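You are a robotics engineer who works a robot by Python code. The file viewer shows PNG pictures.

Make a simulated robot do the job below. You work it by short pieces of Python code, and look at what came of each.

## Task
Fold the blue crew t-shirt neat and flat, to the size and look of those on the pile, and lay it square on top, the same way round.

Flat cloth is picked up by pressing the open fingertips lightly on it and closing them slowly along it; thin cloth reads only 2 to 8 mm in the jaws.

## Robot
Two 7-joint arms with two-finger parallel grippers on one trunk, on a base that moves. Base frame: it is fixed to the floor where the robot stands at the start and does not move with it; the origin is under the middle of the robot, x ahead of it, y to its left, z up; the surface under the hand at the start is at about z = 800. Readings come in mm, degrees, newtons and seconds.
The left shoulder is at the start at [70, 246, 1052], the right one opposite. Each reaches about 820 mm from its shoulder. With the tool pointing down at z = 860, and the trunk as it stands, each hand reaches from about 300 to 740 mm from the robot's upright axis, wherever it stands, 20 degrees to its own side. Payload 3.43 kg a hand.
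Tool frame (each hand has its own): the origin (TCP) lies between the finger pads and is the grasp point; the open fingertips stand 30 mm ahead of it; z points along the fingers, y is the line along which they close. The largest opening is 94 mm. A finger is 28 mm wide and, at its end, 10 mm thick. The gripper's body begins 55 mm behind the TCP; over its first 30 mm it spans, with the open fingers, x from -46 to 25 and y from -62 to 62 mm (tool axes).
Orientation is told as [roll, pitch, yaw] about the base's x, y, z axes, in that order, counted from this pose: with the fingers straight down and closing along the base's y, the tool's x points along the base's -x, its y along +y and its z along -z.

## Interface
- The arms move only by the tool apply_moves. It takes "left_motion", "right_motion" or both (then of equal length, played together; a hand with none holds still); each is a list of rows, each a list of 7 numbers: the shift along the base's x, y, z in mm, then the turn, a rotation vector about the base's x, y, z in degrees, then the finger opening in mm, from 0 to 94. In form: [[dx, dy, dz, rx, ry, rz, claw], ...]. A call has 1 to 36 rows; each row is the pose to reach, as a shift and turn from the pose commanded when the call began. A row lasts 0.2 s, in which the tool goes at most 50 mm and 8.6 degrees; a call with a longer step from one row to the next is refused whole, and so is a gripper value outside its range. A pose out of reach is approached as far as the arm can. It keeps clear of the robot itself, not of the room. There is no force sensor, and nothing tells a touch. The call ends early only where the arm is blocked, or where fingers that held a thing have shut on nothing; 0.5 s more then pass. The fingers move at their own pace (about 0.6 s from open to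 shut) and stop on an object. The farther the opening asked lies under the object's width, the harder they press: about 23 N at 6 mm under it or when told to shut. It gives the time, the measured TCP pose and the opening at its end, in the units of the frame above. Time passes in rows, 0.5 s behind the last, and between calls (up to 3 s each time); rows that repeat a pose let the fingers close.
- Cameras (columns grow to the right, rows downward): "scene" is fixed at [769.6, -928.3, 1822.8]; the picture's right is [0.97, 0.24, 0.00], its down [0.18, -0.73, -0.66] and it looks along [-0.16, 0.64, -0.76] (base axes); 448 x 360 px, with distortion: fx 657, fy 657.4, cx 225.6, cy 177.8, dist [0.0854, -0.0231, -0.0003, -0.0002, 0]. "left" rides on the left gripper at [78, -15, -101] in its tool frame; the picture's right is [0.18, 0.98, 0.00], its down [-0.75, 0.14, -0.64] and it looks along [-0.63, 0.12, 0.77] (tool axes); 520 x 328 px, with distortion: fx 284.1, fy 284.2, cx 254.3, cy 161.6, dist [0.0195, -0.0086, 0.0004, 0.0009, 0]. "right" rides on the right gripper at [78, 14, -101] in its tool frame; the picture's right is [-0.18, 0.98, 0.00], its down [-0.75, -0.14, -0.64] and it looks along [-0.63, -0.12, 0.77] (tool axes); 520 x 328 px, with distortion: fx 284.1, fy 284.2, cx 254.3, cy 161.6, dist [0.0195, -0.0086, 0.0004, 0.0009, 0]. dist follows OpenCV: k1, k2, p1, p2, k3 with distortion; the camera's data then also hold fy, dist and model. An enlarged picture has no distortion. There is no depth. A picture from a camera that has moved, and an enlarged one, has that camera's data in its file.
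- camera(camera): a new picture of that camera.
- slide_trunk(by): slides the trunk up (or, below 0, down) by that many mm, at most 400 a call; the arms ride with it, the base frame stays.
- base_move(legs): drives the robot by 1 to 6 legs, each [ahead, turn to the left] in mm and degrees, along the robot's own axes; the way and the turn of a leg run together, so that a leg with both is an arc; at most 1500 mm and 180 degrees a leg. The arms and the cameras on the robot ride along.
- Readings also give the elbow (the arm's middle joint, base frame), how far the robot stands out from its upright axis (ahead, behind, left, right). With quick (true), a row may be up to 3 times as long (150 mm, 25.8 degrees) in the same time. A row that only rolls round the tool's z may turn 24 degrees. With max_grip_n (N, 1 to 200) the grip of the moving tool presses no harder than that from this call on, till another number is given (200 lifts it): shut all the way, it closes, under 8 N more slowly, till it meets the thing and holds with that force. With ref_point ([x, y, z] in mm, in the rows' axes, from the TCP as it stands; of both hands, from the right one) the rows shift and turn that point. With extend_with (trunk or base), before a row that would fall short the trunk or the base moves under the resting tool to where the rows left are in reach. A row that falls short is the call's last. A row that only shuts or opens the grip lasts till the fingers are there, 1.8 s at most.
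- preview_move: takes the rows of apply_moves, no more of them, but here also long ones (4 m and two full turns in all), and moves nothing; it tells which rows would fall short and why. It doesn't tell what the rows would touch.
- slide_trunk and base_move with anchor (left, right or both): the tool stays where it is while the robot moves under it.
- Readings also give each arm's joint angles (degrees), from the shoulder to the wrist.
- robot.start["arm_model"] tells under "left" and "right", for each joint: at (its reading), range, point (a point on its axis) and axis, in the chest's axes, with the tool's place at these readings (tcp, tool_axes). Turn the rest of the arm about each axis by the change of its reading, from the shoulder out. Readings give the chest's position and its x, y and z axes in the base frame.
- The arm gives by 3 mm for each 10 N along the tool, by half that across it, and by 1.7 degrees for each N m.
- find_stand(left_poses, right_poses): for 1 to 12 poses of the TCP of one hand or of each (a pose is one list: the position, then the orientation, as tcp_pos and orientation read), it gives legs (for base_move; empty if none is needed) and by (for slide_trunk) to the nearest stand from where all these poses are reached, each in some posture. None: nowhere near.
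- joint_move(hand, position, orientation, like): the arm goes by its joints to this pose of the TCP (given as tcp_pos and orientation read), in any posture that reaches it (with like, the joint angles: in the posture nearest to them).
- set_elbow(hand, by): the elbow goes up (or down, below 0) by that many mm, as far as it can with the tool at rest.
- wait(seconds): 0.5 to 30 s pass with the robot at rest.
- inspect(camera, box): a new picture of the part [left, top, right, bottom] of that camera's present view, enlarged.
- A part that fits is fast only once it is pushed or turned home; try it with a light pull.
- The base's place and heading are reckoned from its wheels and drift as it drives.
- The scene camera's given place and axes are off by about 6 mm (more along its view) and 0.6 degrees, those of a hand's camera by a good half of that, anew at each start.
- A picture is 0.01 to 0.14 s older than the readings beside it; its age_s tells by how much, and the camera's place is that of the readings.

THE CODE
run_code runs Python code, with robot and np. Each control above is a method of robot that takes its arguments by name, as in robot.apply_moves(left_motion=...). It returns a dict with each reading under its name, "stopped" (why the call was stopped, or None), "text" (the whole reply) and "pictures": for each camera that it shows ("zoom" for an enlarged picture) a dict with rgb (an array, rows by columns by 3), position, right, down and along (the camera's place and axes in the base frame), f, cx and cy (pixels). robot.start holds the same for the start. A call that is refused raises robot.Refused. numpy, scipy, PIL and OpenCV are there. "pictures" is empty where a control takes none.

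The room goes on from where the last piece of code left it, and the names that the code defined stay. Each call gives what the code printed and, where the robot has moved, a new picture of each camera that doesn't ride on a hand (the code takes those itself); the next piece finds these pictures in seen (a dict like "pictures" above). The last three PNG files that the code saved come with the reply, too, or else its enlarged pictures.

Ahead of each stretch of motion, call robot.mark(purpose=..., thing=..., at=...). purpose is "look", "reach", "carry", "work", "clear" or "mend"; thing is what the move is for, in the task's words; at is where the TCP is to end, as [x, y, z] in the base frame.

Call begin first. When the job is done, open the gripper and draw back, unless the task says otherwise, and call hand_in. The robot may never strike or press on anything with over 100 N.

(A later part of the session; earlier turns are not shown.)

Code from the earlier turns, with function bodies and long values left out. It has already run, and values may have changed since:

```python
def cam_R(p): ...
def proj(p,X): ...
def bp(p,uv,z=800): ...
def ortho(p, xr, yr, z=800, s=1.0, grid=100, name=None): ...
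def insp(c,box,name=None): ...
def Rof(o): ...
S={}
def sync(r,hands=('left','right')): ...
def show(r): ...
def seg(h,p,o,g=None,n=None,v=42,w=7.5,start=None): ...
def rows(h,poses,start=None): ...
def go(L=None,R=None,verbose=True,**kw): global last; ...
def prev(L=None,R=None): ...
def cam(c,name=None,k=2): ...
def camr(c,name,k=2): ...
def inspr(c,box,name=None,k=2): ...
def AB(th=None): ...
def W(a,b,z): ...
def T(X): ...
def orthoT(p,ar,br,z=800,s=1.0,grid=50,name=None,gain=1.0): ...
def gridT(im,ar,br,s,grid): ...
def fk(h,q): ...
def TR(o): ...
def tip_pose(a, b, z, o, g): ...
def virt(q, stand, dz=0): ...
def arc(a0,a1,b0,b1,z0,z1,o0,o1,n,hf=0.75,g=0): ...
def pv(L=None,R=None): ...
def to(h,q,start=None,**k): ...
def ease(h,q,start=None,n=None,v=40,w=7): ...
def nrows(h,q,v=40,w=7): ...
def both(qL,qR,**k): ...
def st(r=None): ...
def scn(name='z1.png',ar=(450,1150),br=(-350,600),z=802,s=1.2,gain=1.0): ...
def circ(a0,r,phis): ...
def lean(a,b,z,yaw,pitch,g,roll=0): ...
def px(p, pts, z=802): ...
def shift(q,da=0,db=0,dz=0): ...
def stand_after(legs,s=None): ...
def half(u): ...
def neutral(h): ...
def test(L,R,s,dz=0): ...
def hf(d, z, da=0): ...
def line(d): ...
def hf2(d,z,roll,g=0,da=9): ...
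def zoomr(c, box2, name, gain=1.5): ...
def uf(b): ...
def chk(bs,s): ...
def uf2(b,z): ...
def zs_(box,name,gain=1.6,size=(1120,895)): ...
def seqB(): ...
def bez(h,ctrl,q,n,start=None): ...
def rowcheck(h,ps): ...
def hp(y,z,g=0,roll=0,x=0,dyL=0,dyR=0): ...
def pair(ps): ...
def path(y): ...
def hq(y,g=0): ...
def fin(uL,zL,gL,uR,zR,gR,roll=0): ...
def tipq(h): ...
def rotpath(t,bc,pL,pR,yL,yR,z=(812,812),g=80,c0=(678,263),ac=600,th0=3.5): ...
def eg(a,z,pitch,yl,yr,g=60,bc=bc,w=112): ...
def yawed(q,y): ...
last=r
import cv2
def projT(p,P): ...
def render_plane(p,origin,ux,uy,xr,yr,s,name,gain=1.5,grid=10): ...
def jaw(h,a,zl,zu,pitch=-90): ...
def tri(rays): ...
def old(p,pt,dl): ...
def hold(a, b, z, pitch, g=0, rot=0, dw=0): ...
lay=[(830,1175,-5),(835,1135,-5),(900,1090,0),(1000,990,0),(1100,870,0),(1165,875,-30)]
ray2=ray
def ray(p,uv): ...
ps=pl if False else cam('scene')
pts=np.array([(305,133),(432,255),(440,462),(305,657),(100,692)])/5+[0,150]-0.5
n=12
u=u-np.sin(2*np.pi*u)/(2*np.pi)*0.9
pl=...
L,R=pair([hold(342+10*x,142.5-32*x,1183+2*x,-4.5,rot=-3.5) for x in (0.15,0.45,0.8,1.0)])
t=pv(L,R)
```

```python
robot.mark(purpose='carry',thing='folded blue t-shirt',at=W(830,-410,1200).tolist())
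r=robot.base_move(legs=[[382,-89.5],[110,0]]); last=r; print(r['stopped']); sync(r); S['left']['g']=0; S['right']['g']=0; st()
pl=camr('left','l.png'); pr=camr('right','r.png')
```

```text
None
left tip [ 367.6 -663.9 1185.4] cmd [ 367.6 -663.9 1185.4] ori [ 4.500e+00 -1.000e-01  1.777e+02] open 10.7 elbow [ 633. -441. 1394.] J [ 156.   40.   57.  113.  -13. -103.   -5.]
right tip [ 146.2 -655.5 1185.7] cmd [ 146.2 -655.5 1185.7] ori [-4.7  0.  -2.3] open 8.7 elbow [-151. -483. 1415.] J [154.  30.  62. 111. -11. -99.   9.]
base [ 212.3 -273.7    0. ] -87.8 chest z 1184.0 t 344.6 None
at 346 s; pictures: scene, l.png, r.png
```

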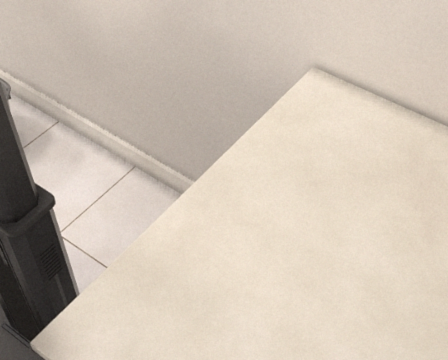

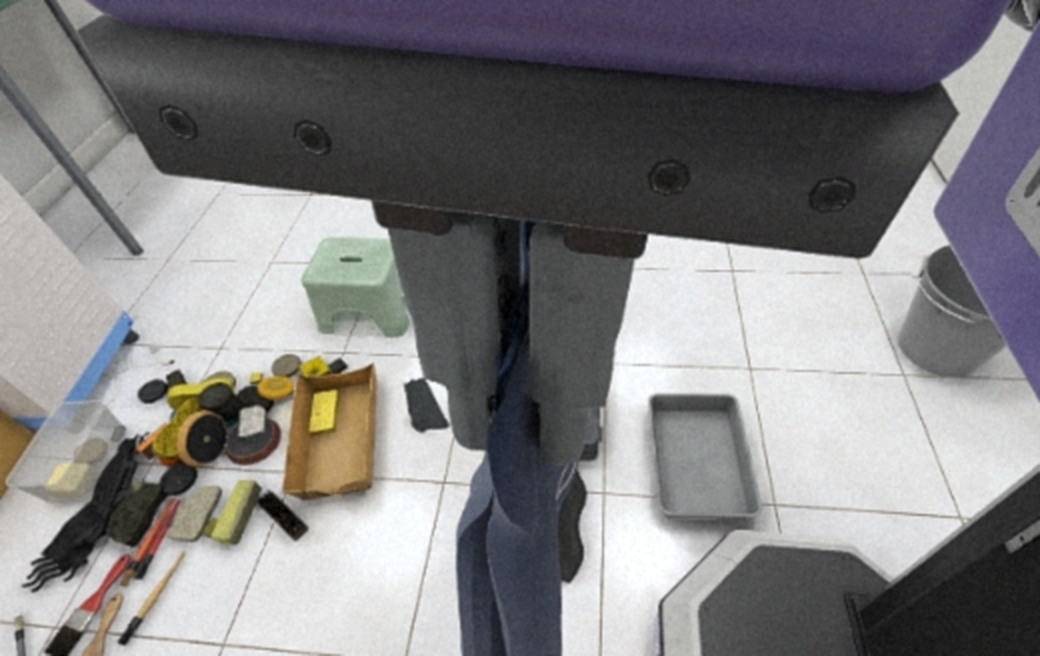

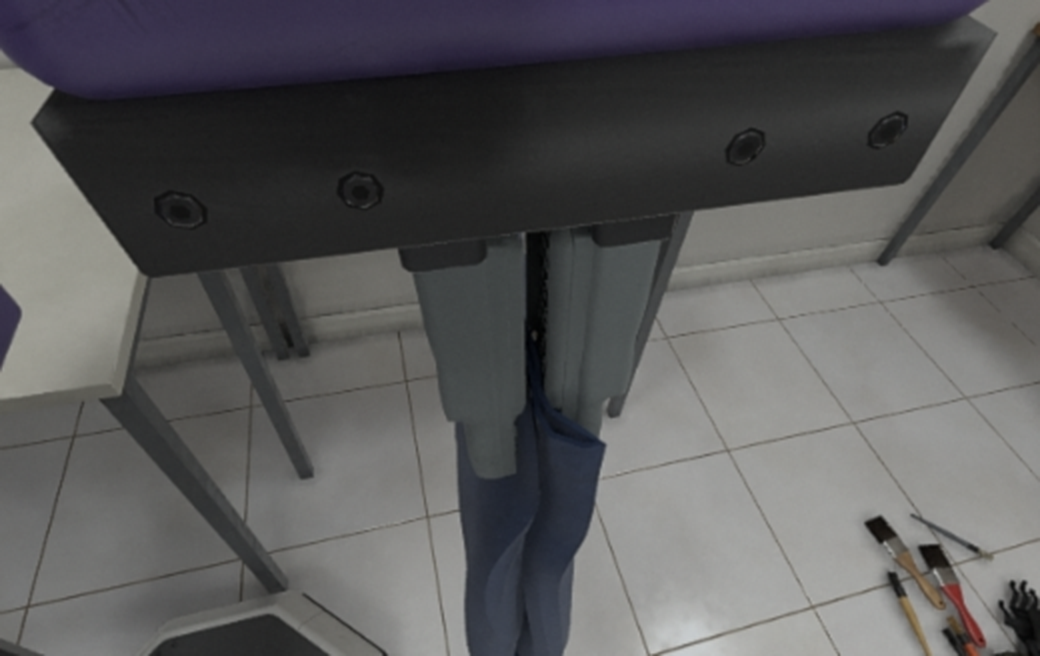

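```python
print('table corner',px(pr,[(110,384),(2,397),(140,278)],800))
print('leg top',px(pr,[(103,400),(120,397),(131,374)],775), px(pr,[(103,400),(120,397),(131,374)],760))
print('side legs',px(pr,[(308,478),(615,417),(284,359),(302,356)],0))
print('mat',px(pl,[(567,582),(583,555),(585,490)],5),'tray',px(pl,[(662,517),(758,514)],50))
print('tiles',px(pr,[(245,556),(430,516),(727,449),(252,407),(405,380)],0),px(pl,[(603,494),(775,505),(752,370),(415,483)],0))
for z in (150,200,250,300): print(z,px(pr,[(300,592),(385,654),(160,625)],z)[:,:2].tolist())
orthoT(pr,(100,1300),(-1400,0),z=0,s=0.75,grid=100,name='z1.png',gain=1.4)
zoomr('right',[0,260,480,656],'r.png',gain=2)
```

```text
table corner [[ 492.  -323.5  800. ]
 [ 492.3 -229.   800. ]
 [ 649.5 -322.4  800. ]]
leg top [[ 492.1 -306.4  775. ]
 [ 493.2 -322.   775. ]
 [ 523.  -326.7  775. ]] [[ 503.8 -297.4  760. ]
 [ 504.9 -313.5  760. ]
 [ 535.6 -318.3  760. ]]
side legs [[  782.3  -346.6     0. ]
 [  814.1 -1145.9     0. ]
 [ 1162.5  -275.3     0. ]
 [ 1165.5  -322.9     0. ]]
mat [[  50.9 -717.1    5. ]
 [ -11.3 -687.3    5. ]
 [-167.1 -695.5    5. ]] tray [[-100.8 -516.7   50. ]
 [-132.3 -307.    50. ]]
tiles [[  619.6  -220.      0. ]
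 [  631.6  -621.7     0. ]
 [  665.4 -1414.1     0. ]
 [ 1013.6  -203.5     0. ]
 [ 1034.   -597.4     0. ]] [[ -163.9  -651.6     0. ]
 [ -181.9  -252.9     0. ]
 [ -575.7  -264.1     0. ]
 [ -141.4 -1122.3     0. ]]
150 [[467.9, -369.8], [330.8, -517.2], [460.8, -135.1]]
200 [[450.8, -381.0], [319.6, -522.0], [444.0, -156.3]]
250 [[433.7, -392.1], [308.4, -526.7], [427.2, -177.5]]
300 [[416.6, -403.2], [297.2, -531.5], [410.4, -198.7]]
at 347 s; pictures: z1.png, r.png
```

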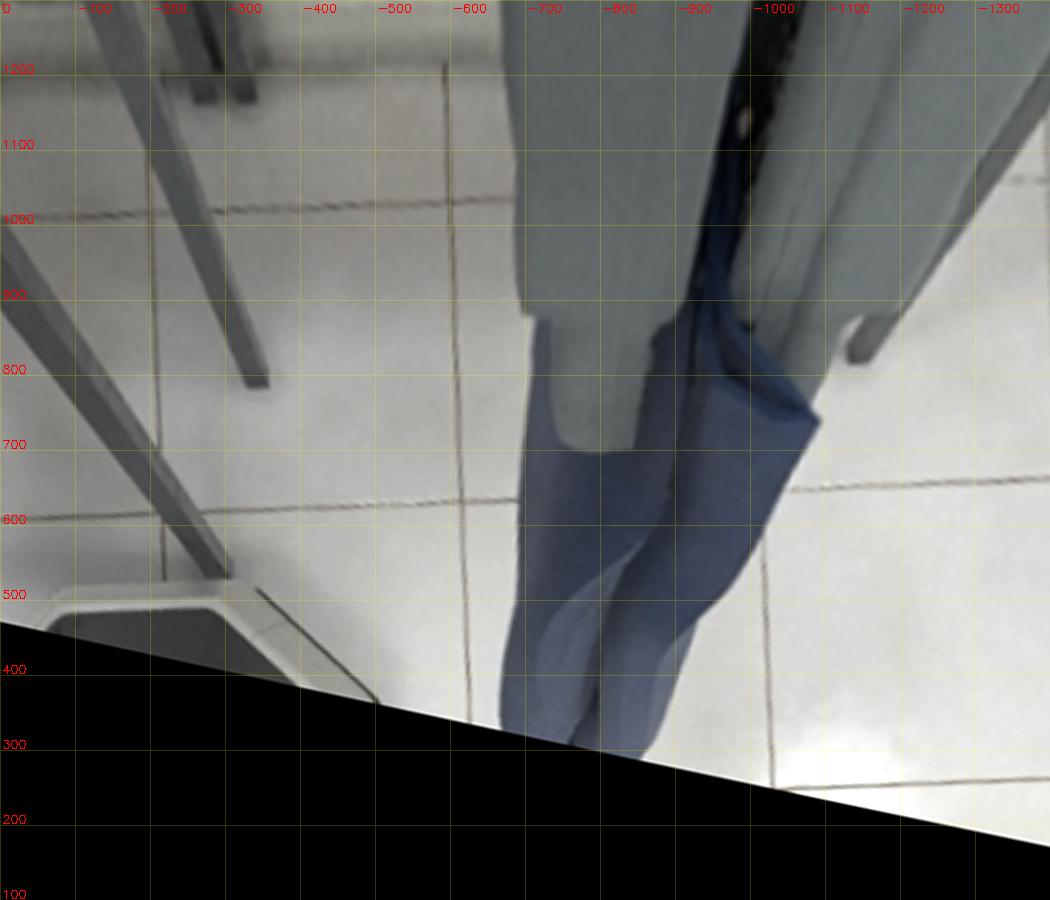

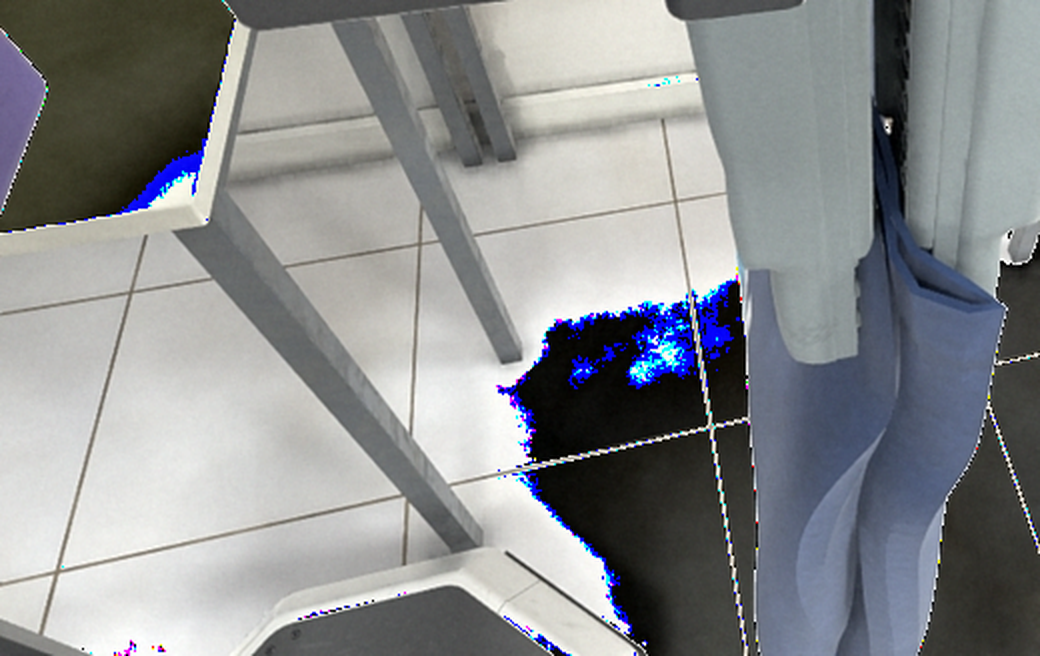

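```python
legs=[[50,0],[318*np.radians(80),80],[22,16]]
s=stand_after(legs); print(s)
L,R=pair([hold(a,-492+(a-997)*0.073,z,p_,rot=4.2) for a,z,p_ in lay])
t=test(L,R,s); print(t)
if t=='ok':
    r=robot.base_move(legs=legs); last=r; print(r['stopped']); sync(r); S['left']['g']=0; S['right']['g']=0; st()
    pl=camr('left','l.png'); pr=camr('right','r.png')
```

```text
(np.float64(510.8), np.float64(-626.4), 8.2)
ok
None
left tip [ 885.1 -436.  1184.8] cmd [ 885.1 -436.  1184.8] ori [  4.4  -0.  -87.5] open 10.7 elbow [ 640. -191. 1394.] J [ 156.   40.   56.  113.  -13. -103.   -5.]
right tip [ 895.  -657.6 1184.7] cmd [ 895.  -657.6 1184.7] ori [-4.7  0.  92.6] open 8.7 elbow [ 747. -968. 1415.] J [154.  30.  62. 111. -11. -99.   8.]
base [ 504.2 -625.4    0. ] 7.0 chest z 1184.0 t 352.4 None
at 354 s; pictures: scene, l.png, r.png
```

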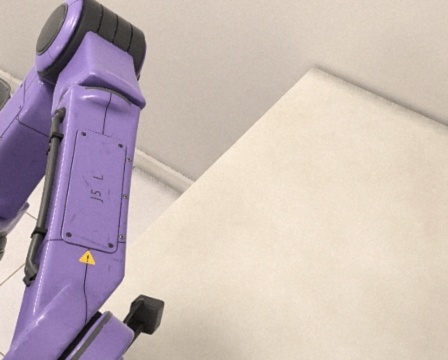

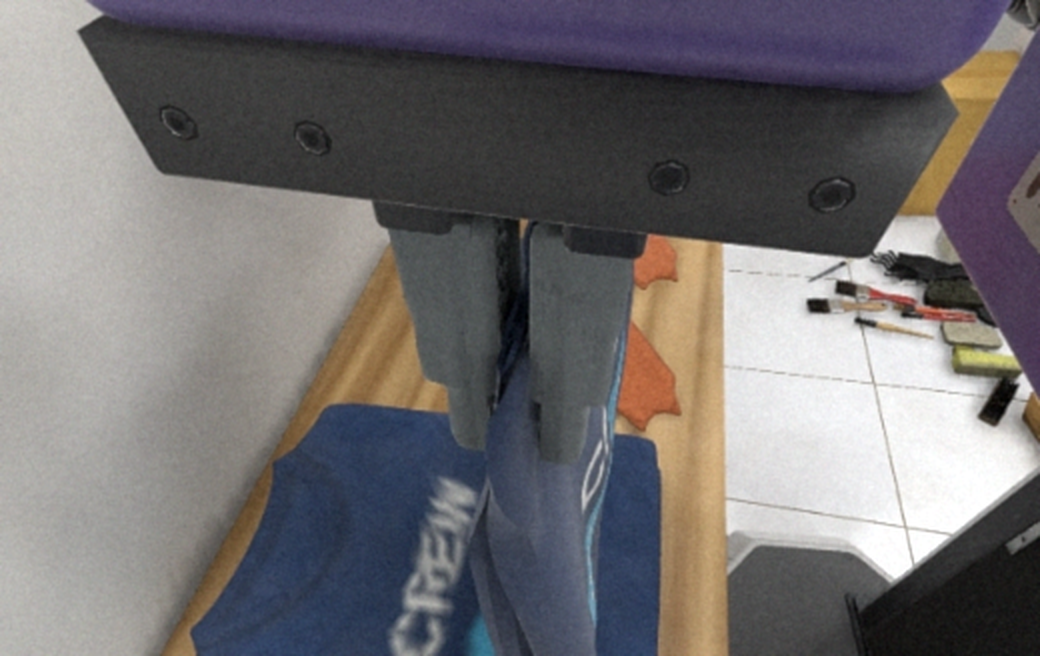

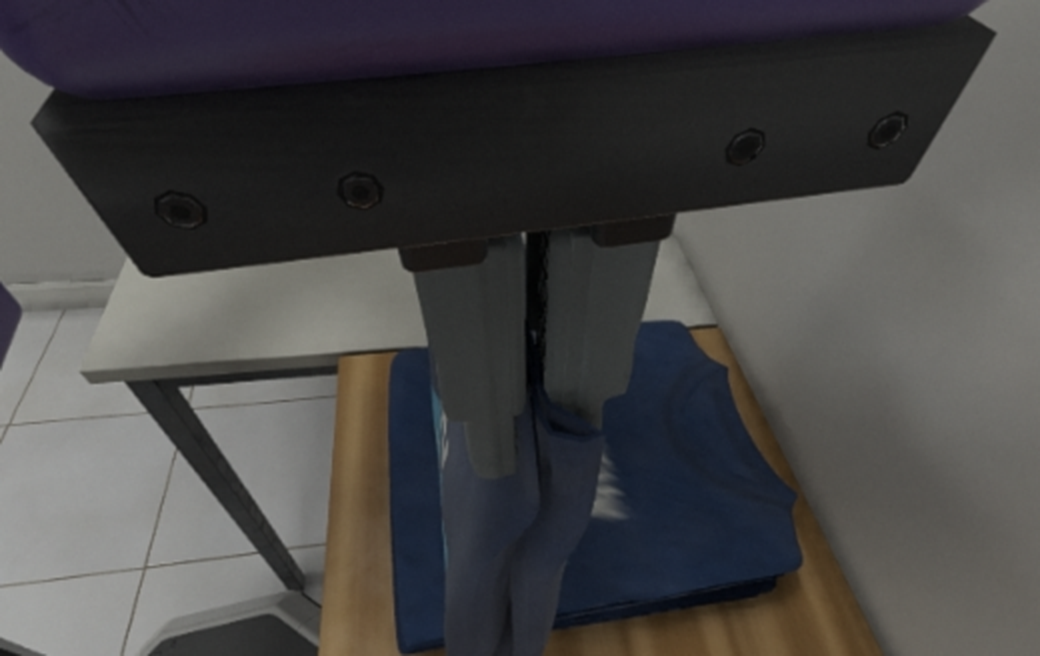

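```python
st()
pl=camr('left','l.png'); pr=camr('right','r.png')
PL0,PR0=pl,pr
for nm,a_,b_ in (('right collar tip',(274,462),(797,493)),('left collar tip',(191,632),(727,366)),('right shoulder',(328,405),(801,566)),('right fold corner',(656,442),(400,652))):
    print(nm,tri([ray2(pl,a_),ray2(pr,b_)]))
print('table',px(pr,[(339,356),(320,650),(716,326),(884,652)],800),px(pl,[(723,245),(728,650),(385,245),(162,652)],800))
orthoT(pl,(720,1260),(-720,-290),z=846,s=1.9,grid=20,name='l.png',gain=1.3)
orthoT(pr,(720,1260),(-720,-290),z=846,s=1.9,grid=20,name='r.png',gain=2.2)
```

```text
left tip [ 885.1 -436.  1184.8] cmd [ 885.1 -436.  1184.8] ori [  4.4  -0.  -87.5] open 10.7 elbow [ 640. -191. 1394.] J [ 156.   40.   56.  113.  -13. -103.   -5.]
right tip [ 895.  -657.6 1184.7] cmd [ 895.  -657.6 1184.7] ori [-4.7  0.  92.6] open 8.7 elbow [ 747. -968. 1415.] J [154.  30.  62. 111. -11. -99.   8.]
base [ 504.2 -625.4    0. ] 7.0 chest z 1184.0 t 352.4 None
right collar tip (array([1187.4, -548.4,  843. ]), np.float64(0.6))
left collar tip (array([1175.1, -402.1,  844.3]), np.float64(0.5))
right shoulder (array([1158. , -612.6,  851.1]), np.float64(2.3))
right fold corner (array([ 835.4, -634.8,  845.6]), np.float64(3.6))
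table [[ 758.9 -321.6  800. ]
 [ 766.5 -615.7  800. ]
 [1212.3 -308.5  800. ]
 [1225.7 -674.2  800. ]] [[ 777.7 -971.5  800. ]
 [ 766.5 -487.   800. ]
 [1236.7 -906.1  800. ]
 [1221.  -387.4  800. ]]
at 354 s; pictures: l.png, r.png
```

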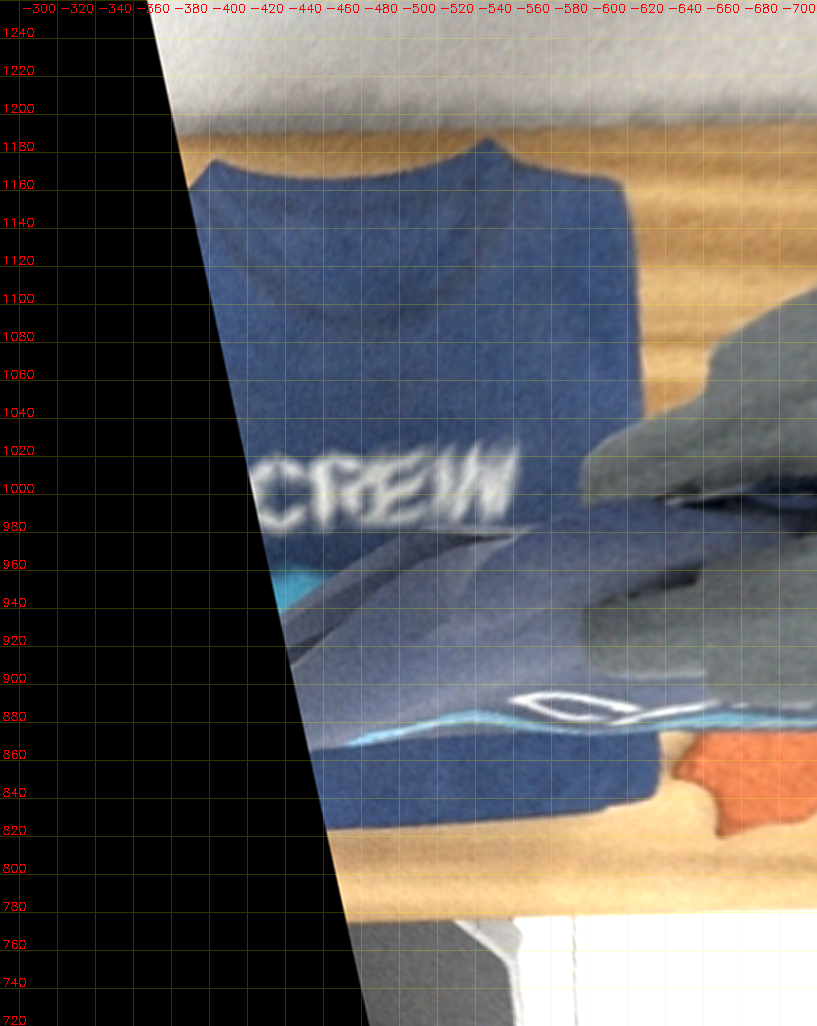

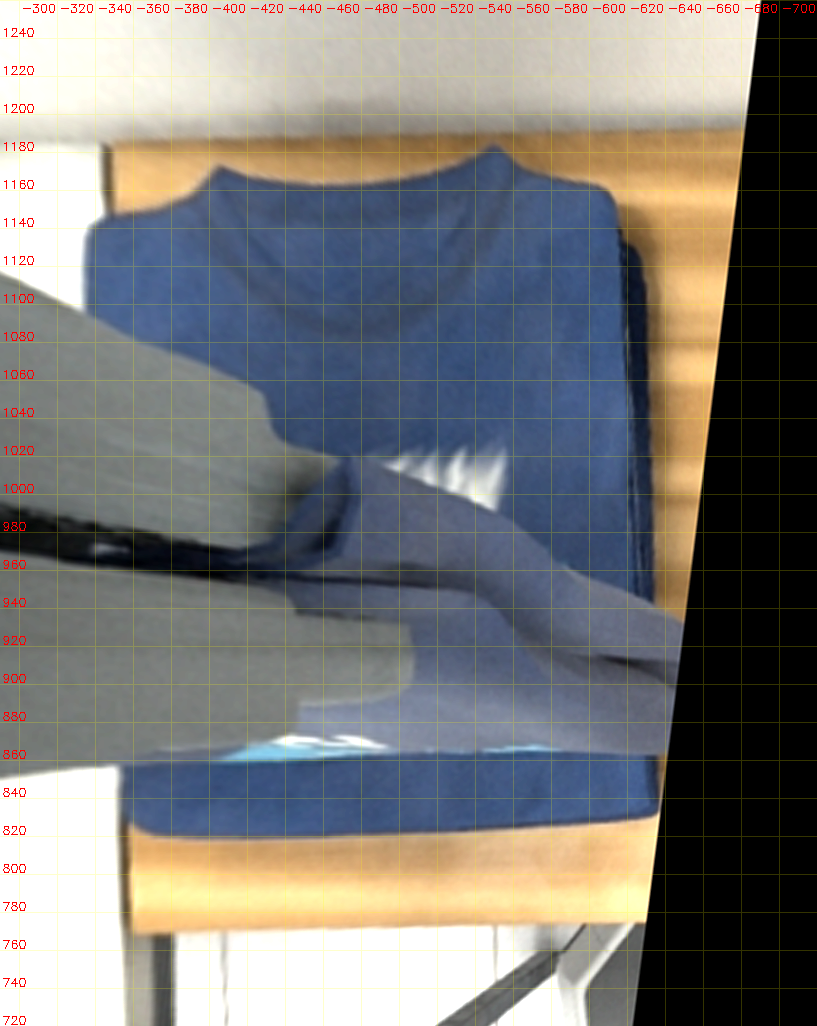

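```python
PROT=3.9; P0=np.array([824,-497.8]); pe=np.array([np.cos(np.radians(PROT)),np.sin(np.radians(PROT))]); pf=np.array([-pe[1],pe[0]])
def onp(s,z,pitch=0,g=0,x=-2,rot=PROT,dw=0):
    c=P0+pe*s+pf*x; return hold(c[0],c[1],z,pitch,g=g,rot=rot,dw=dw)
app=[(62,1184,-4.5,-49,2.7),(53,1181,-4.5,-41,2.9),(39,1176,-4,-29,3.2),(25,1170,-3.5,-16,3.5),(14,1163,-3,-7,3.8),(9,1156,-3,-3,3.9),(8,1149,-3,-2,3.9)]
A=[onp(s,z,p_,x=x,rot=ro) for s,z,p_,x,ro in app]
dn=[(8,1143,-3),(9,1138,-3),(15,1132,-2),(27,1126,-1),(45,1115,0),(66,1099,1),(89,1079,2),(110,1059,2),(124,1046,2),(130,1040,2)]
B=[onp(s,z,p_) for s,z,p_ in dn]
rest=[onp(200,970,2),onp(255,912,2),onp(284,870,0),onp(310,876,-18,g=56),onp(335,876,-25,g=56)]
L,R=pair(A+B+rest); t=pv(L,R); print(t)
L,R=pair(A+B); print(rowcheck('left',L),rowcheck('right',R))
if 'every' in t:
    robot.mark(purpose='carry',thing='folded blue t-shirt onto the pile',at=onp(284,870)[0]['p'].tolist())
    r=go(L,R,verbose=False); st(); print(r['stands out'])
    pl=camr('left','l.png'); pr=camr('right','r.png')
```

```text
every row is in reach
[30.9  1. ] [30.9  1. ]
left tip [ 945.7 -381.5 1040. ] cmd [ 946.3 -380.7 1040. ] ori [ -1.9  -0.1 -85.9] open 10.7 elbow [ 704. -159. 1309.] J [129.  46.  57. 109. -35. -97. -10.]
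right tip [ 961.  -601.7 1039.6] cmd [ 961.4 -601.2 1040. ] ori [ 1.7  0.1 93.7] open 8.7 elbow [ 833. -891. 1363.] J [132.  16.  56.  99. -25. -82.  -1.]
base [ 504.2 -625.4    0. ] 7.0 chest z 1184.5 t 357.9 None
[530.0, 270.0, 510.0, 380.0]
at 358 s; pictures: scene, l.png, r.png
```

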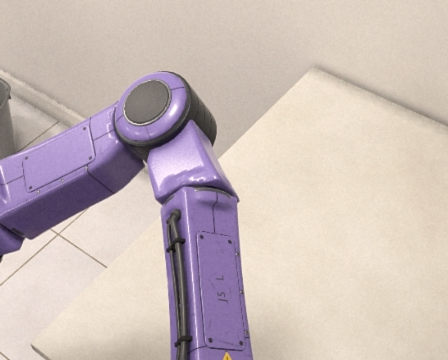

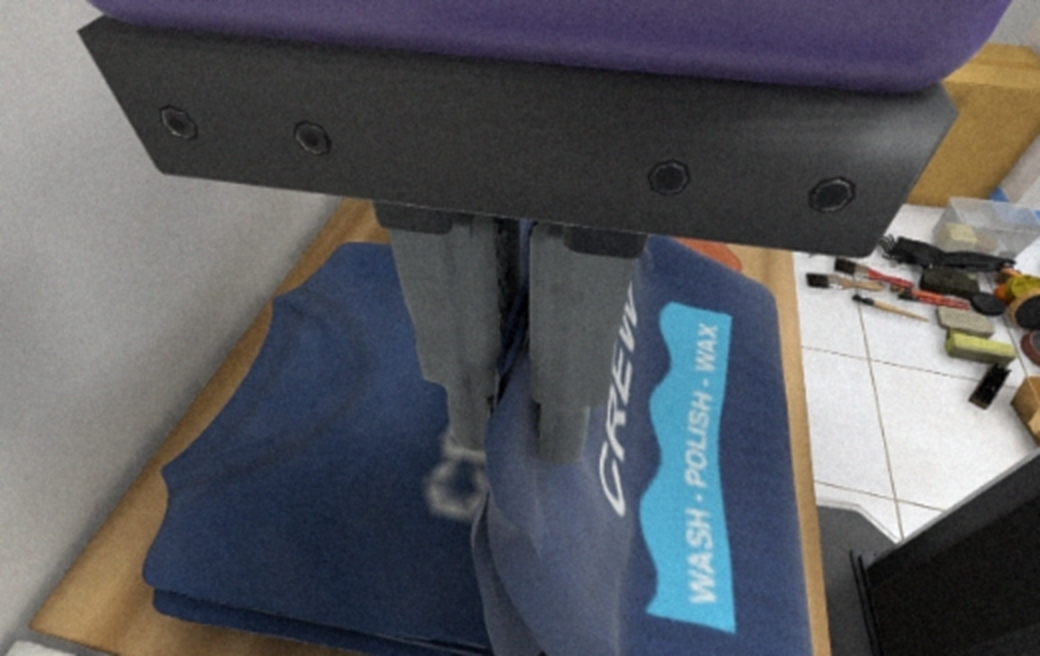

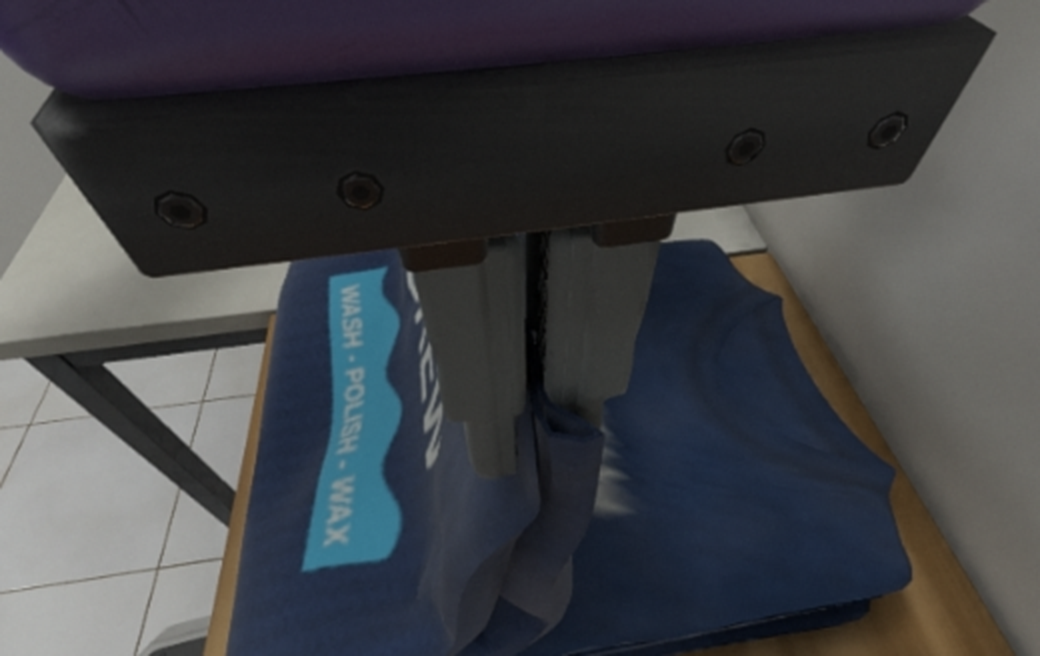

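```python
for nm,a_,b_ in (('banner L near',(735,633),(330,275)),('banner R near',(732,317),(303,571)),('banner L far',(646,613),(386,266)),('fold edge R',(775,296),(230,655))):
    print(nm,tri([ray2(pl,a_),ray2(pr,b_)]))
print(px(pl,[(776,300),(790,420),(803,540),(811,650)],860),px(pr,[(281,290),(262,400),(243,540),(229,650)],860))
orthoT(pl,(720,1260),(-720,-290),z=862,s=1.9,grid=20,name='l.png',gain=1.3)
orthoT(pr,(720,1260),(-720,-290),z=862,s=1.9,grid=20,name='r.png',gain=2.2)
zoomr('right',[330,380,730,656],'z1.png',gain=2.6)
```

```text
banner L near (array([ 847.4, -385.7,  897.7]), np.float64(1.8))
banner R near (array([ 853. , -581. ,  891.8]), np.float64(1.7))
banner L far (array([ 885.9, -383.2,  898.6]), np.float64(2.2))
fold edge R (array([ 824.3, -612.1,  889. ]), np.float64(1.3))
[[ 814.3 -638.9  860. ]
 [ 807.2 -532.1  860. ]
 [ 802.7 -454.1  860. ]
 [ 801.5 -398.9  860. ]] [[ 794.5 -355.6  860. ]
 [ 797.9 -456.2  860. ]
 [ 804.1 -548.5  860. ]
 [ 808.3 -602.8  860. ]]
at 358 s; pictures: l.png, r.png, z1.png
```

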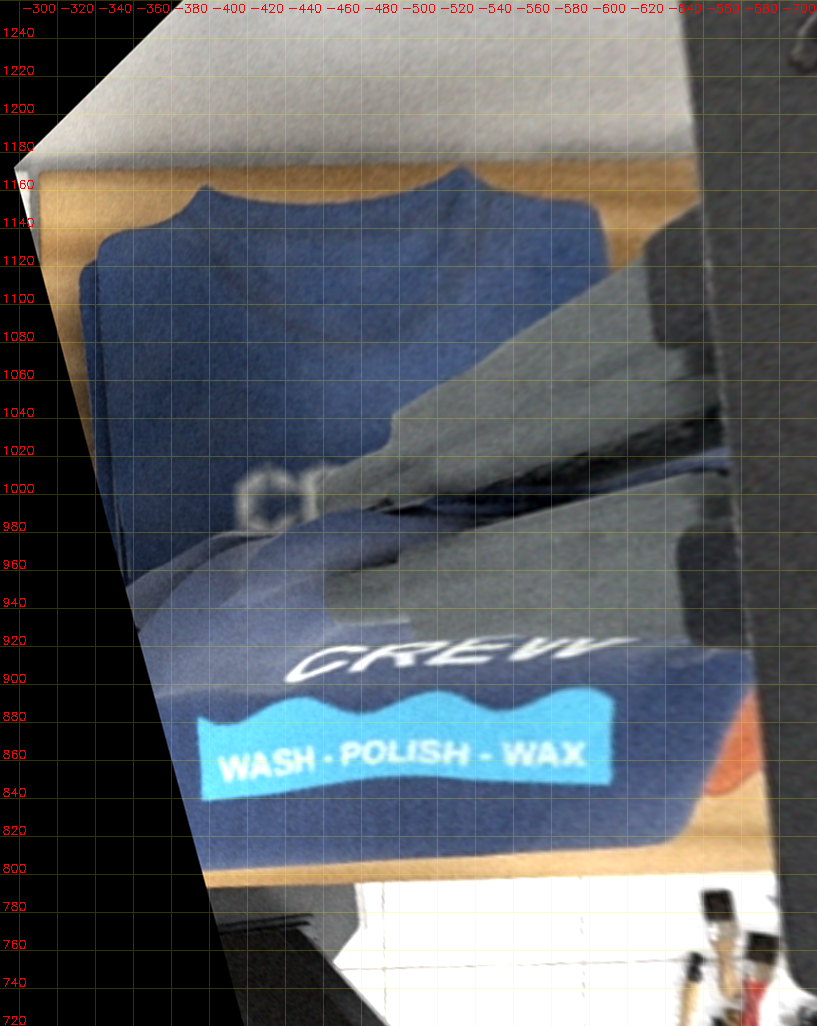

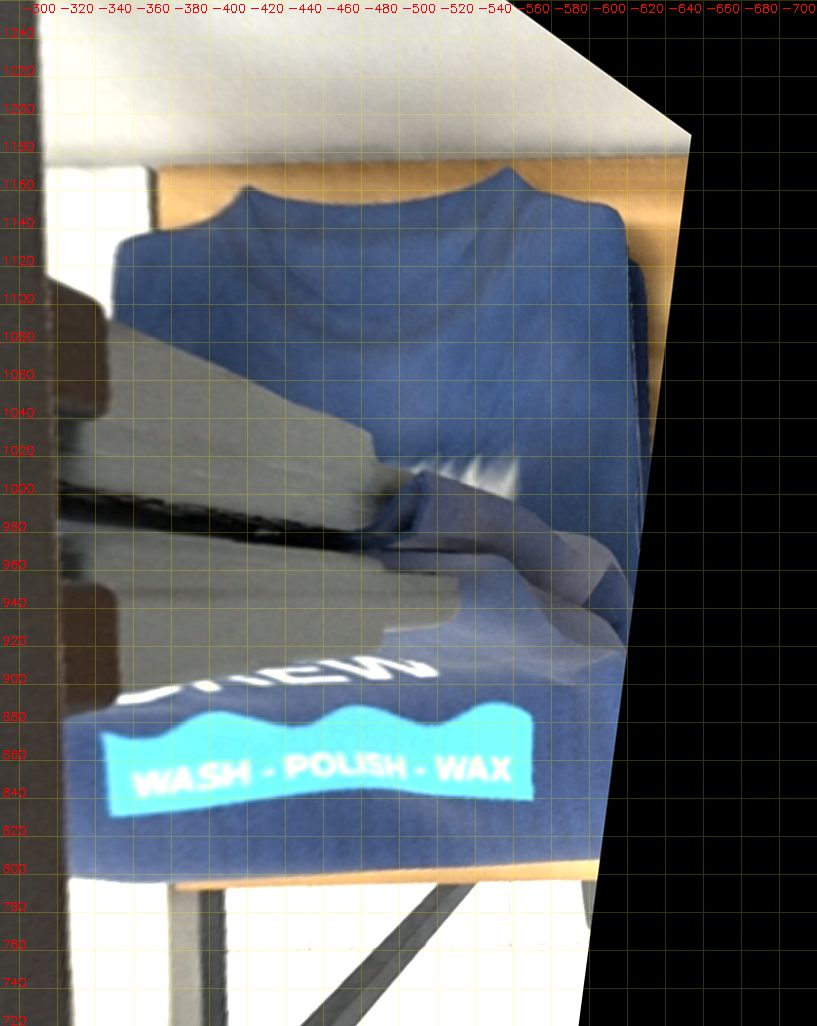

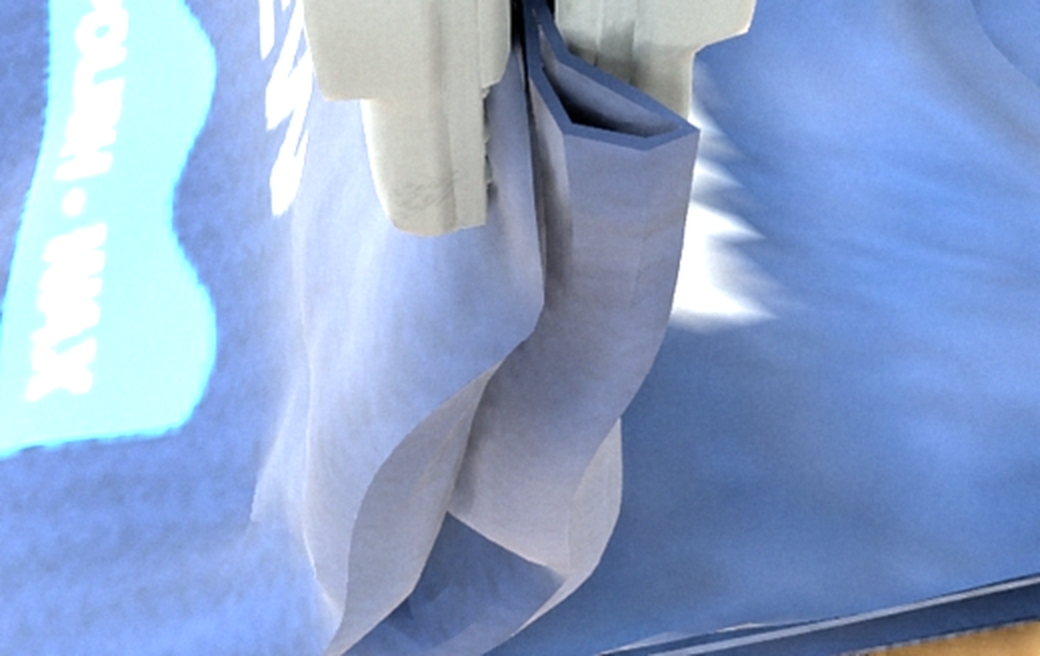

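```python
zoomr('left',[600,200,860,400],'l.png',gain=1.6)
zoomr('right',[230,200,490,400],'r.png',gain=2.6)
for z in (865,875,885,895):
    print(z,'R side',px(pl,[(680,240),(720,265),(760,287)],z)[:,:2].tolist(),'L side',px(pr,[(292,262),(283,283)],z)[:,:2].tolist())
print(T(np.array(pl['position'])),T(np.array(pr['position'])))
```

```text
865 R side [[891.7, -680.8], [858.5, -660.1], [827.8, -644.1]] L side [[800.9, -330.8], [797.4, -353.5]]
875 R side [[893.0, -668.5], [860.8, -648.5], [831.1, -633.0]] L side [[806.0, -342.2], [802.6, -364.2]]
885 R side [[894.2, -656.3], [863.2, -636.9], [834.5, -621.9]] L side [[811.1, -353.6], [807.8, -374.8]]
895 R side [[895.4, -644.0], [865.5, -625.2], [837.8, -610.8]] L side [[816.2, -365.0], [813.0, -385.5]]
[ 929.90053555 -304.2449079  1171.4       ] [ 955.95155669 -679.38801966 1170.5       ]
at 358 s; pictures: l.png, r.png
```

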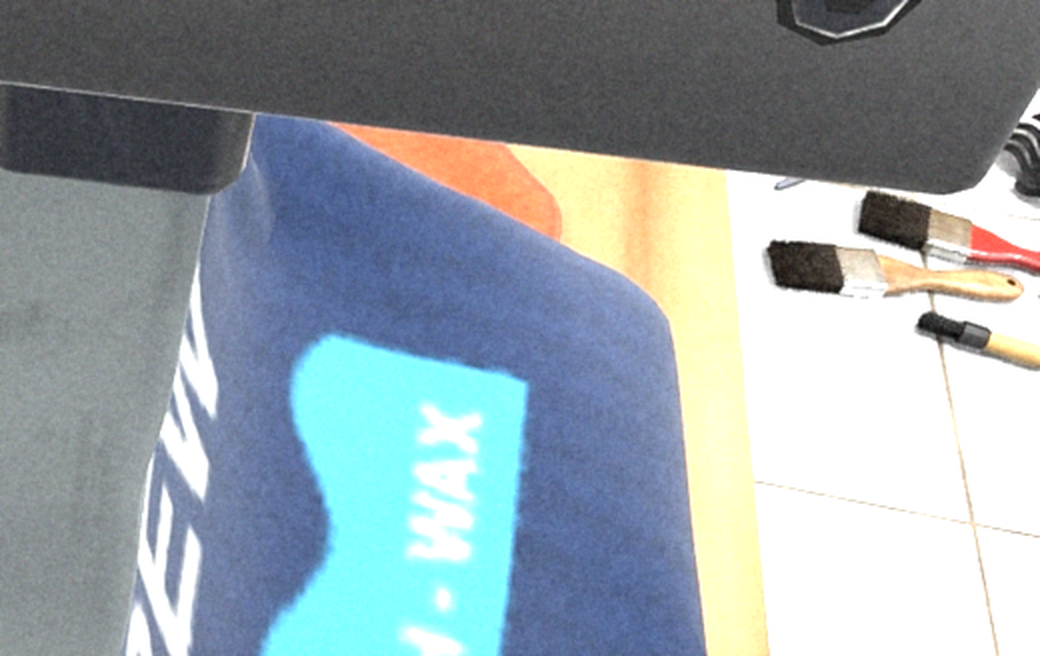

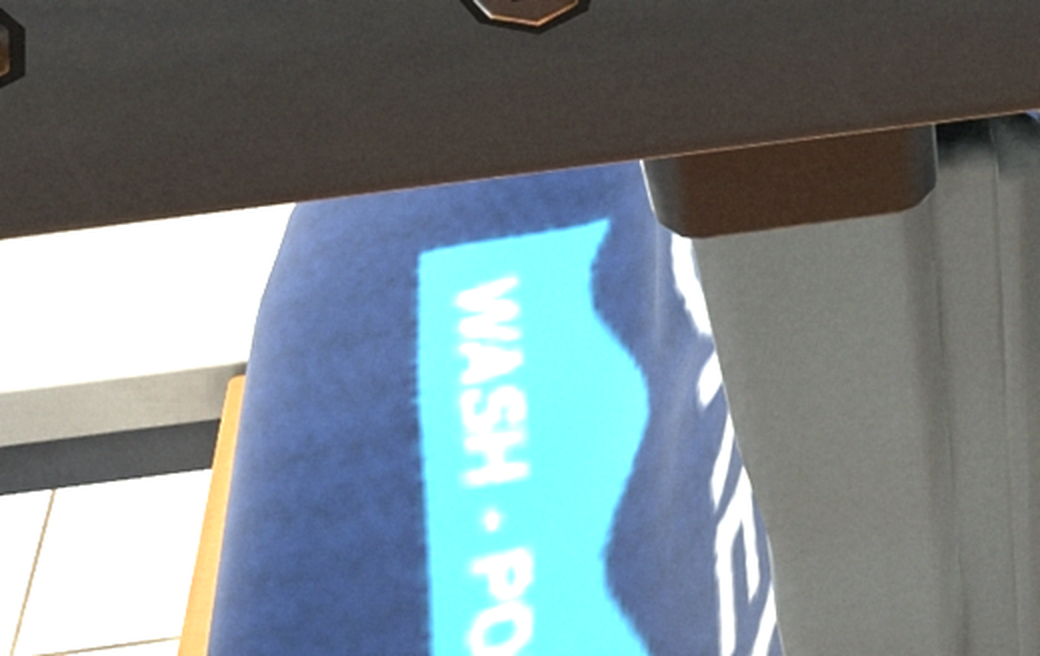

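```python
st()
dn=[(136,1036),(151,1023),(172,1002),(195,979),(218,955),(239,932),(257,912),(271,896),(280,885),(284,880)]
B=[onp(s,z,2-2*i/9,x=-2-3*min(1,i/4),rot=PROT+1.0*min(1,i/4)) for i,(s,z) in enumerate(dn)]
L,R=pair(B); t=pv(L,R); print(t,rowcheck('left',L),rowcheck('right',R))
if 'every' in t:
    r=go(L,R,verbose=False); st(); print(r['stands out'])
    pl=camr('left','l.png'); pr=camr('right','r.png')
```

```text
left tip [ 945.7 -381.5 1040. ] cmd [ 946.3 -380.7 1040. ] ori [ -1.9  -0.1 -85.9] open 10.7 elbow [ 704. -159. 1309.] J [129.  46.  57. 109. -35. -97. -10.]
right tip [ 961.  -601.7 1039.6] cmd [ 961.4 -601.2 1040. ] ori [ 1.7  0.1 93.7] open 8.7 elbow [ 833. -891. 1363.] J [132.  16.  56.  99. -25. -82.  -1.]
base [ 504.2 -625.4    0. ] 7.0 chest z 1184.5 t 357.9 None
every row is in reach [32.8  0.3] [33.5  0.3]
left tip [1097.4 -373.9  880.3] cmd [1098.2 -373.4  880. ] ori [ -0.3   0.  -85.2] open 10.7 elbow [ 808. -246. 1211.] J [ 99.  24.  59.  65. -46. -82. -33.]
right tip [1116.1 -593.7  880.7] cmd [1117.1 -593.6  880. ] ori [ 0.1 -0.1 94.9] open 9.0 elbow [ 890. -813. 1218.] J [100.   2.  51.  55. -34. -79. -24.]
base [ 504.1 -625.5    0. ] 7.0 chest z 1183.9 t 360.9 None
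[680.0, 270.0, 420.0, 320.0]
at 362 s; pictures: scene, l.png, r.png
```

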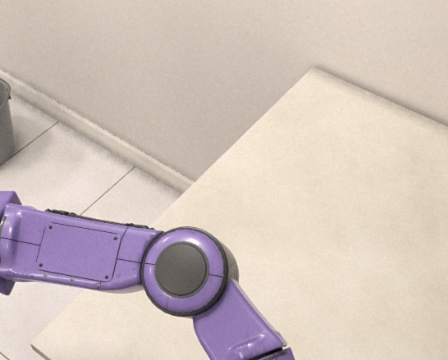

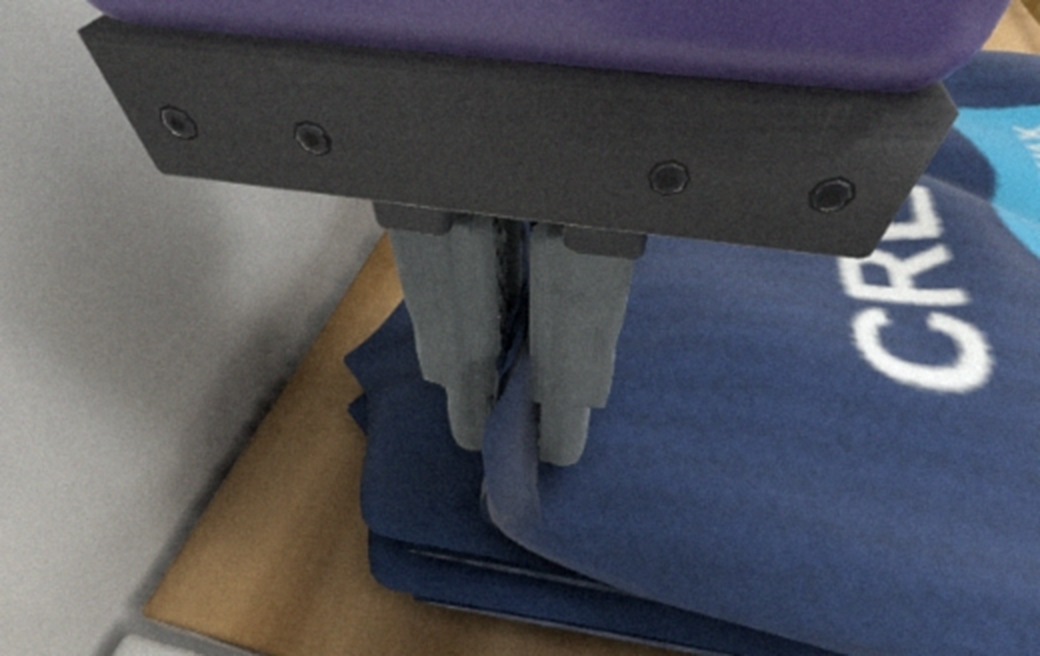

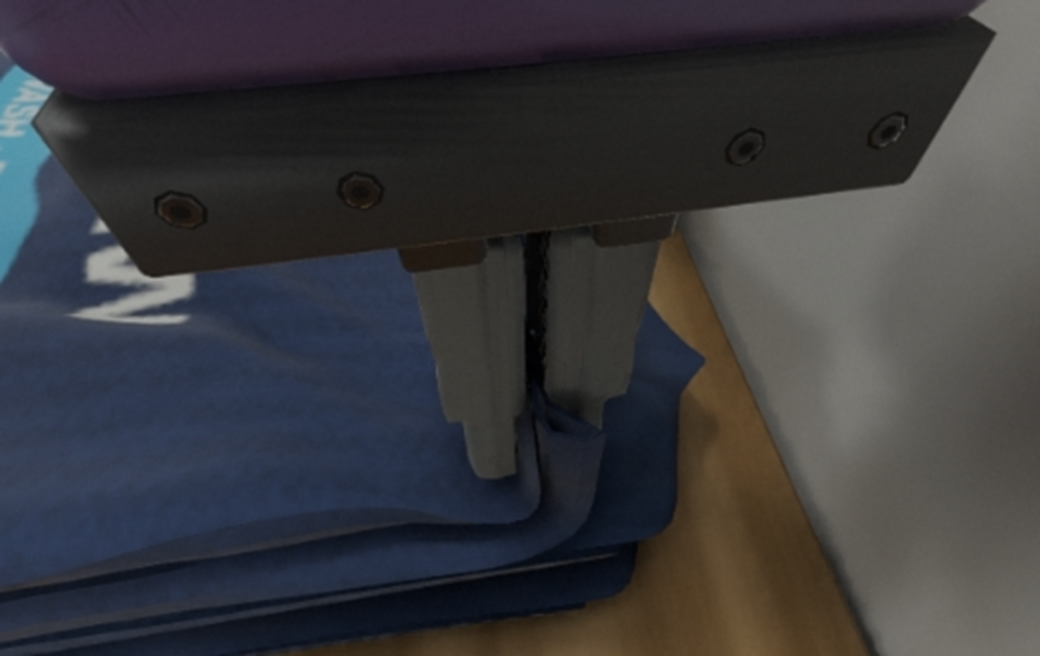

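```python
for z in (860,870,880):
    print(z,'C',px(pl,[(852,330),(990,350),(935,392)],z)[:,:2].tolist(),'W',px(pr,[(70,318),(187,321)],z)[:,:2].tolist())
print('L edge',px(pl,[(530,548),(700,610),(850,652)],862)[:,:2].tolist(),'pile L',px(pl,[(372,528),(560,575),(700,612)],846)[:,:2].tolist())
print('R edge',px(pr,[(520,522),(250,545),(5,595)],868)[:,:2].tolist(),'R low',px(pr,[(520,563),(250,592),(5,625)],852)[:,:2].tolist(),'pile R',px(pr,[(668,530),(560,552)],846)[:,:2].tolist())
orthoT(pl,(780,1220),(-720,-290),z=868,s=2.2,grid=20,name='l.png',gain=1.3)
orthoT(pr,(780,1220),(-720,-290),z=868,s=2.2,grid=20,name='r.png',gain=2.2)
```

```text
860 C [[1002.3, -450.2], [958.4, -453.3], [979.1, -429.9]] W [[961.1, -523.5], [1002.0, -529.0]]
870 C [[1007.2, -440.1], [966.2, -443.0], [985.6, -421.2]] W [[970.9, -533.4], [1009.1, -538.5]]
880 C [[1012.2, -430.1], [974.0, -432.7], [992.0, -412.5]] W [[980.7, -543.2], [1016.2, -548.0]]
L edge [[1090.1, -347.4], [1046.4, -344.2], [1012.1, -344.4]] pile L [[1137.7, -346.1], [1081.5, -347.8], [1043.1, -348.7]]
R edge [[1111.7, -615.9], [1044.4, -614.7], [990.0, -620.7]] R low [[1111.0, -620.8], [1039.9, -620.8], [980.2, -622.5]] pile R [[1155.0, -613.8], [1122.8, -617.0]]
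at 362 s; pictures: l.png, r.png
```

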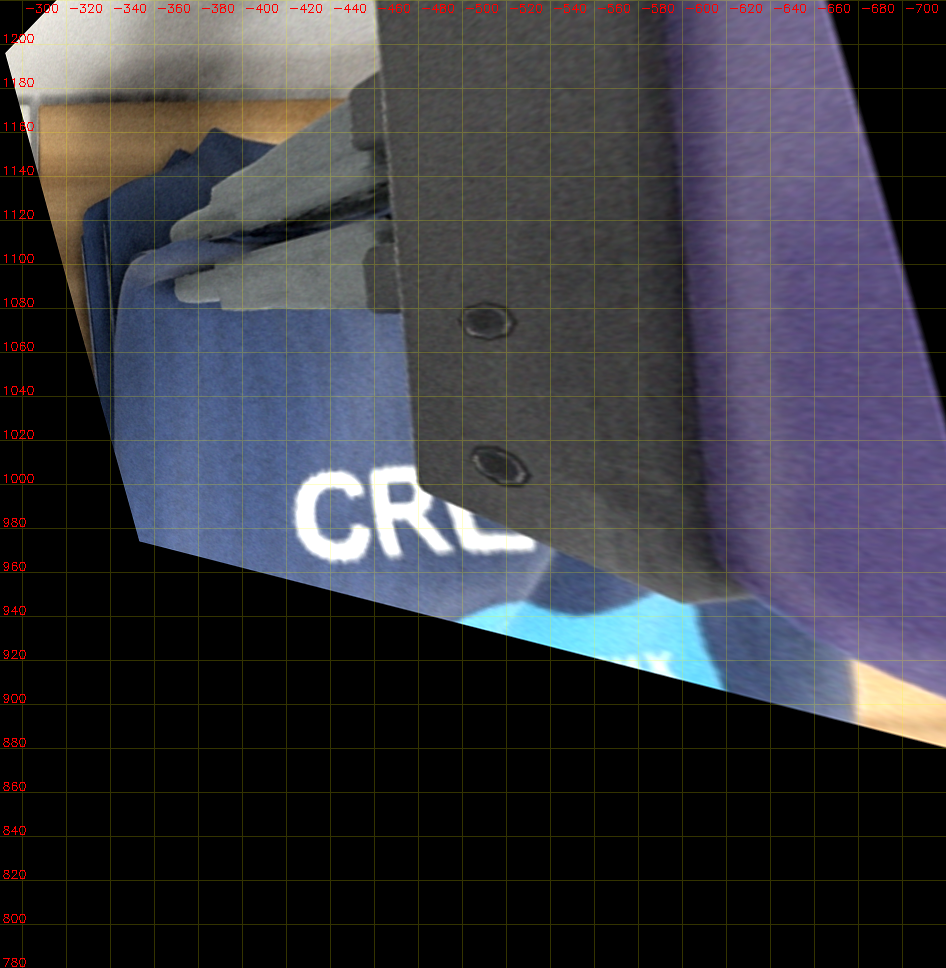

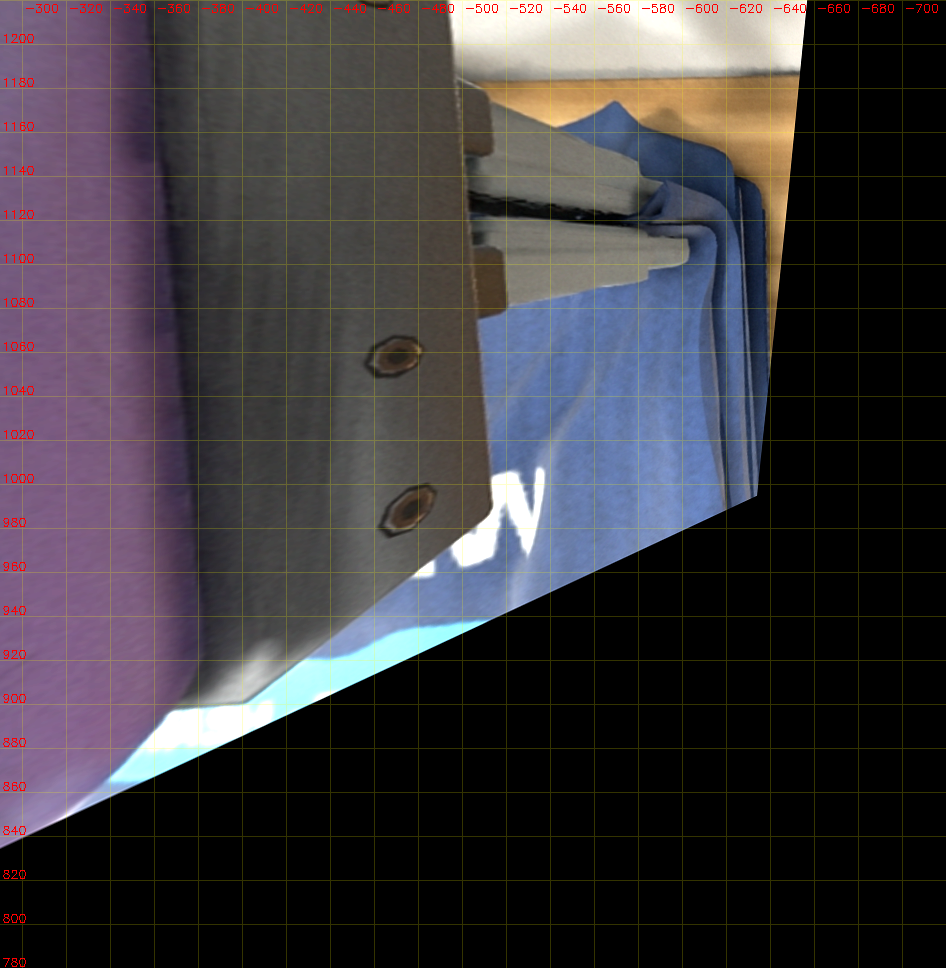

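```python
def fp(s,z,p_,g): return onp(s,z,p_,g=g,x=-5,rot=PROT+1.0)
B=[fp(*x) for x in((287,880,0,16),(293,880.5,-3,28),(300,882,-7,42),(307,885,-12,56),(312,888,-16,64),(313,888.5,-17,66))]
ext=[fp(325,890,-22,66),fp(340,892,-27,66),fp(320,960,-20,66)]
L,R=pair(B+ext); t=pv(L,R); print(t)
L,R=pair(B); print(rowcheck('left',L),rowcheck('right',R))
if 'every' in pv(L,R):
    robot.mark(purpose='clear',thing='folded blue t-shirt on the pile',at=L[-1]['p'].tolist())
    r=go(L,R,verbose=False); st(); print(r['stands out'])
    pl=camr('left','l.png'); pr=camr('right','r.png')
```

```text
every row is in reach
[5.1 5. ] [5.1 5. ]
left tip [1126.8 -372.5  888.3] cmd [1127.2 -371.4  888.5] ori [ 17.2  -0.2 -85. ] open 66.7 elbow [ 794. -222. 1226.] J [103.  29.  56.  78. -69. -62. -26.]
right tip [1145.8 -592.5  888.5] cmd [1146.1 -591.6  888.5] ori [-17.    0.1  94.8] open 67.0 elbow [ 887. -825. 1251.] J [107.   4.  45.  68. -54. -58. -16.]
base [ 504.2 -625.4    0. ] 7.0 chest z 1184.3 t 367.9 None
[690.0, 270.0, 450.0, 320.0]
at 368 s; pictures: scene, l.png, r.png
```

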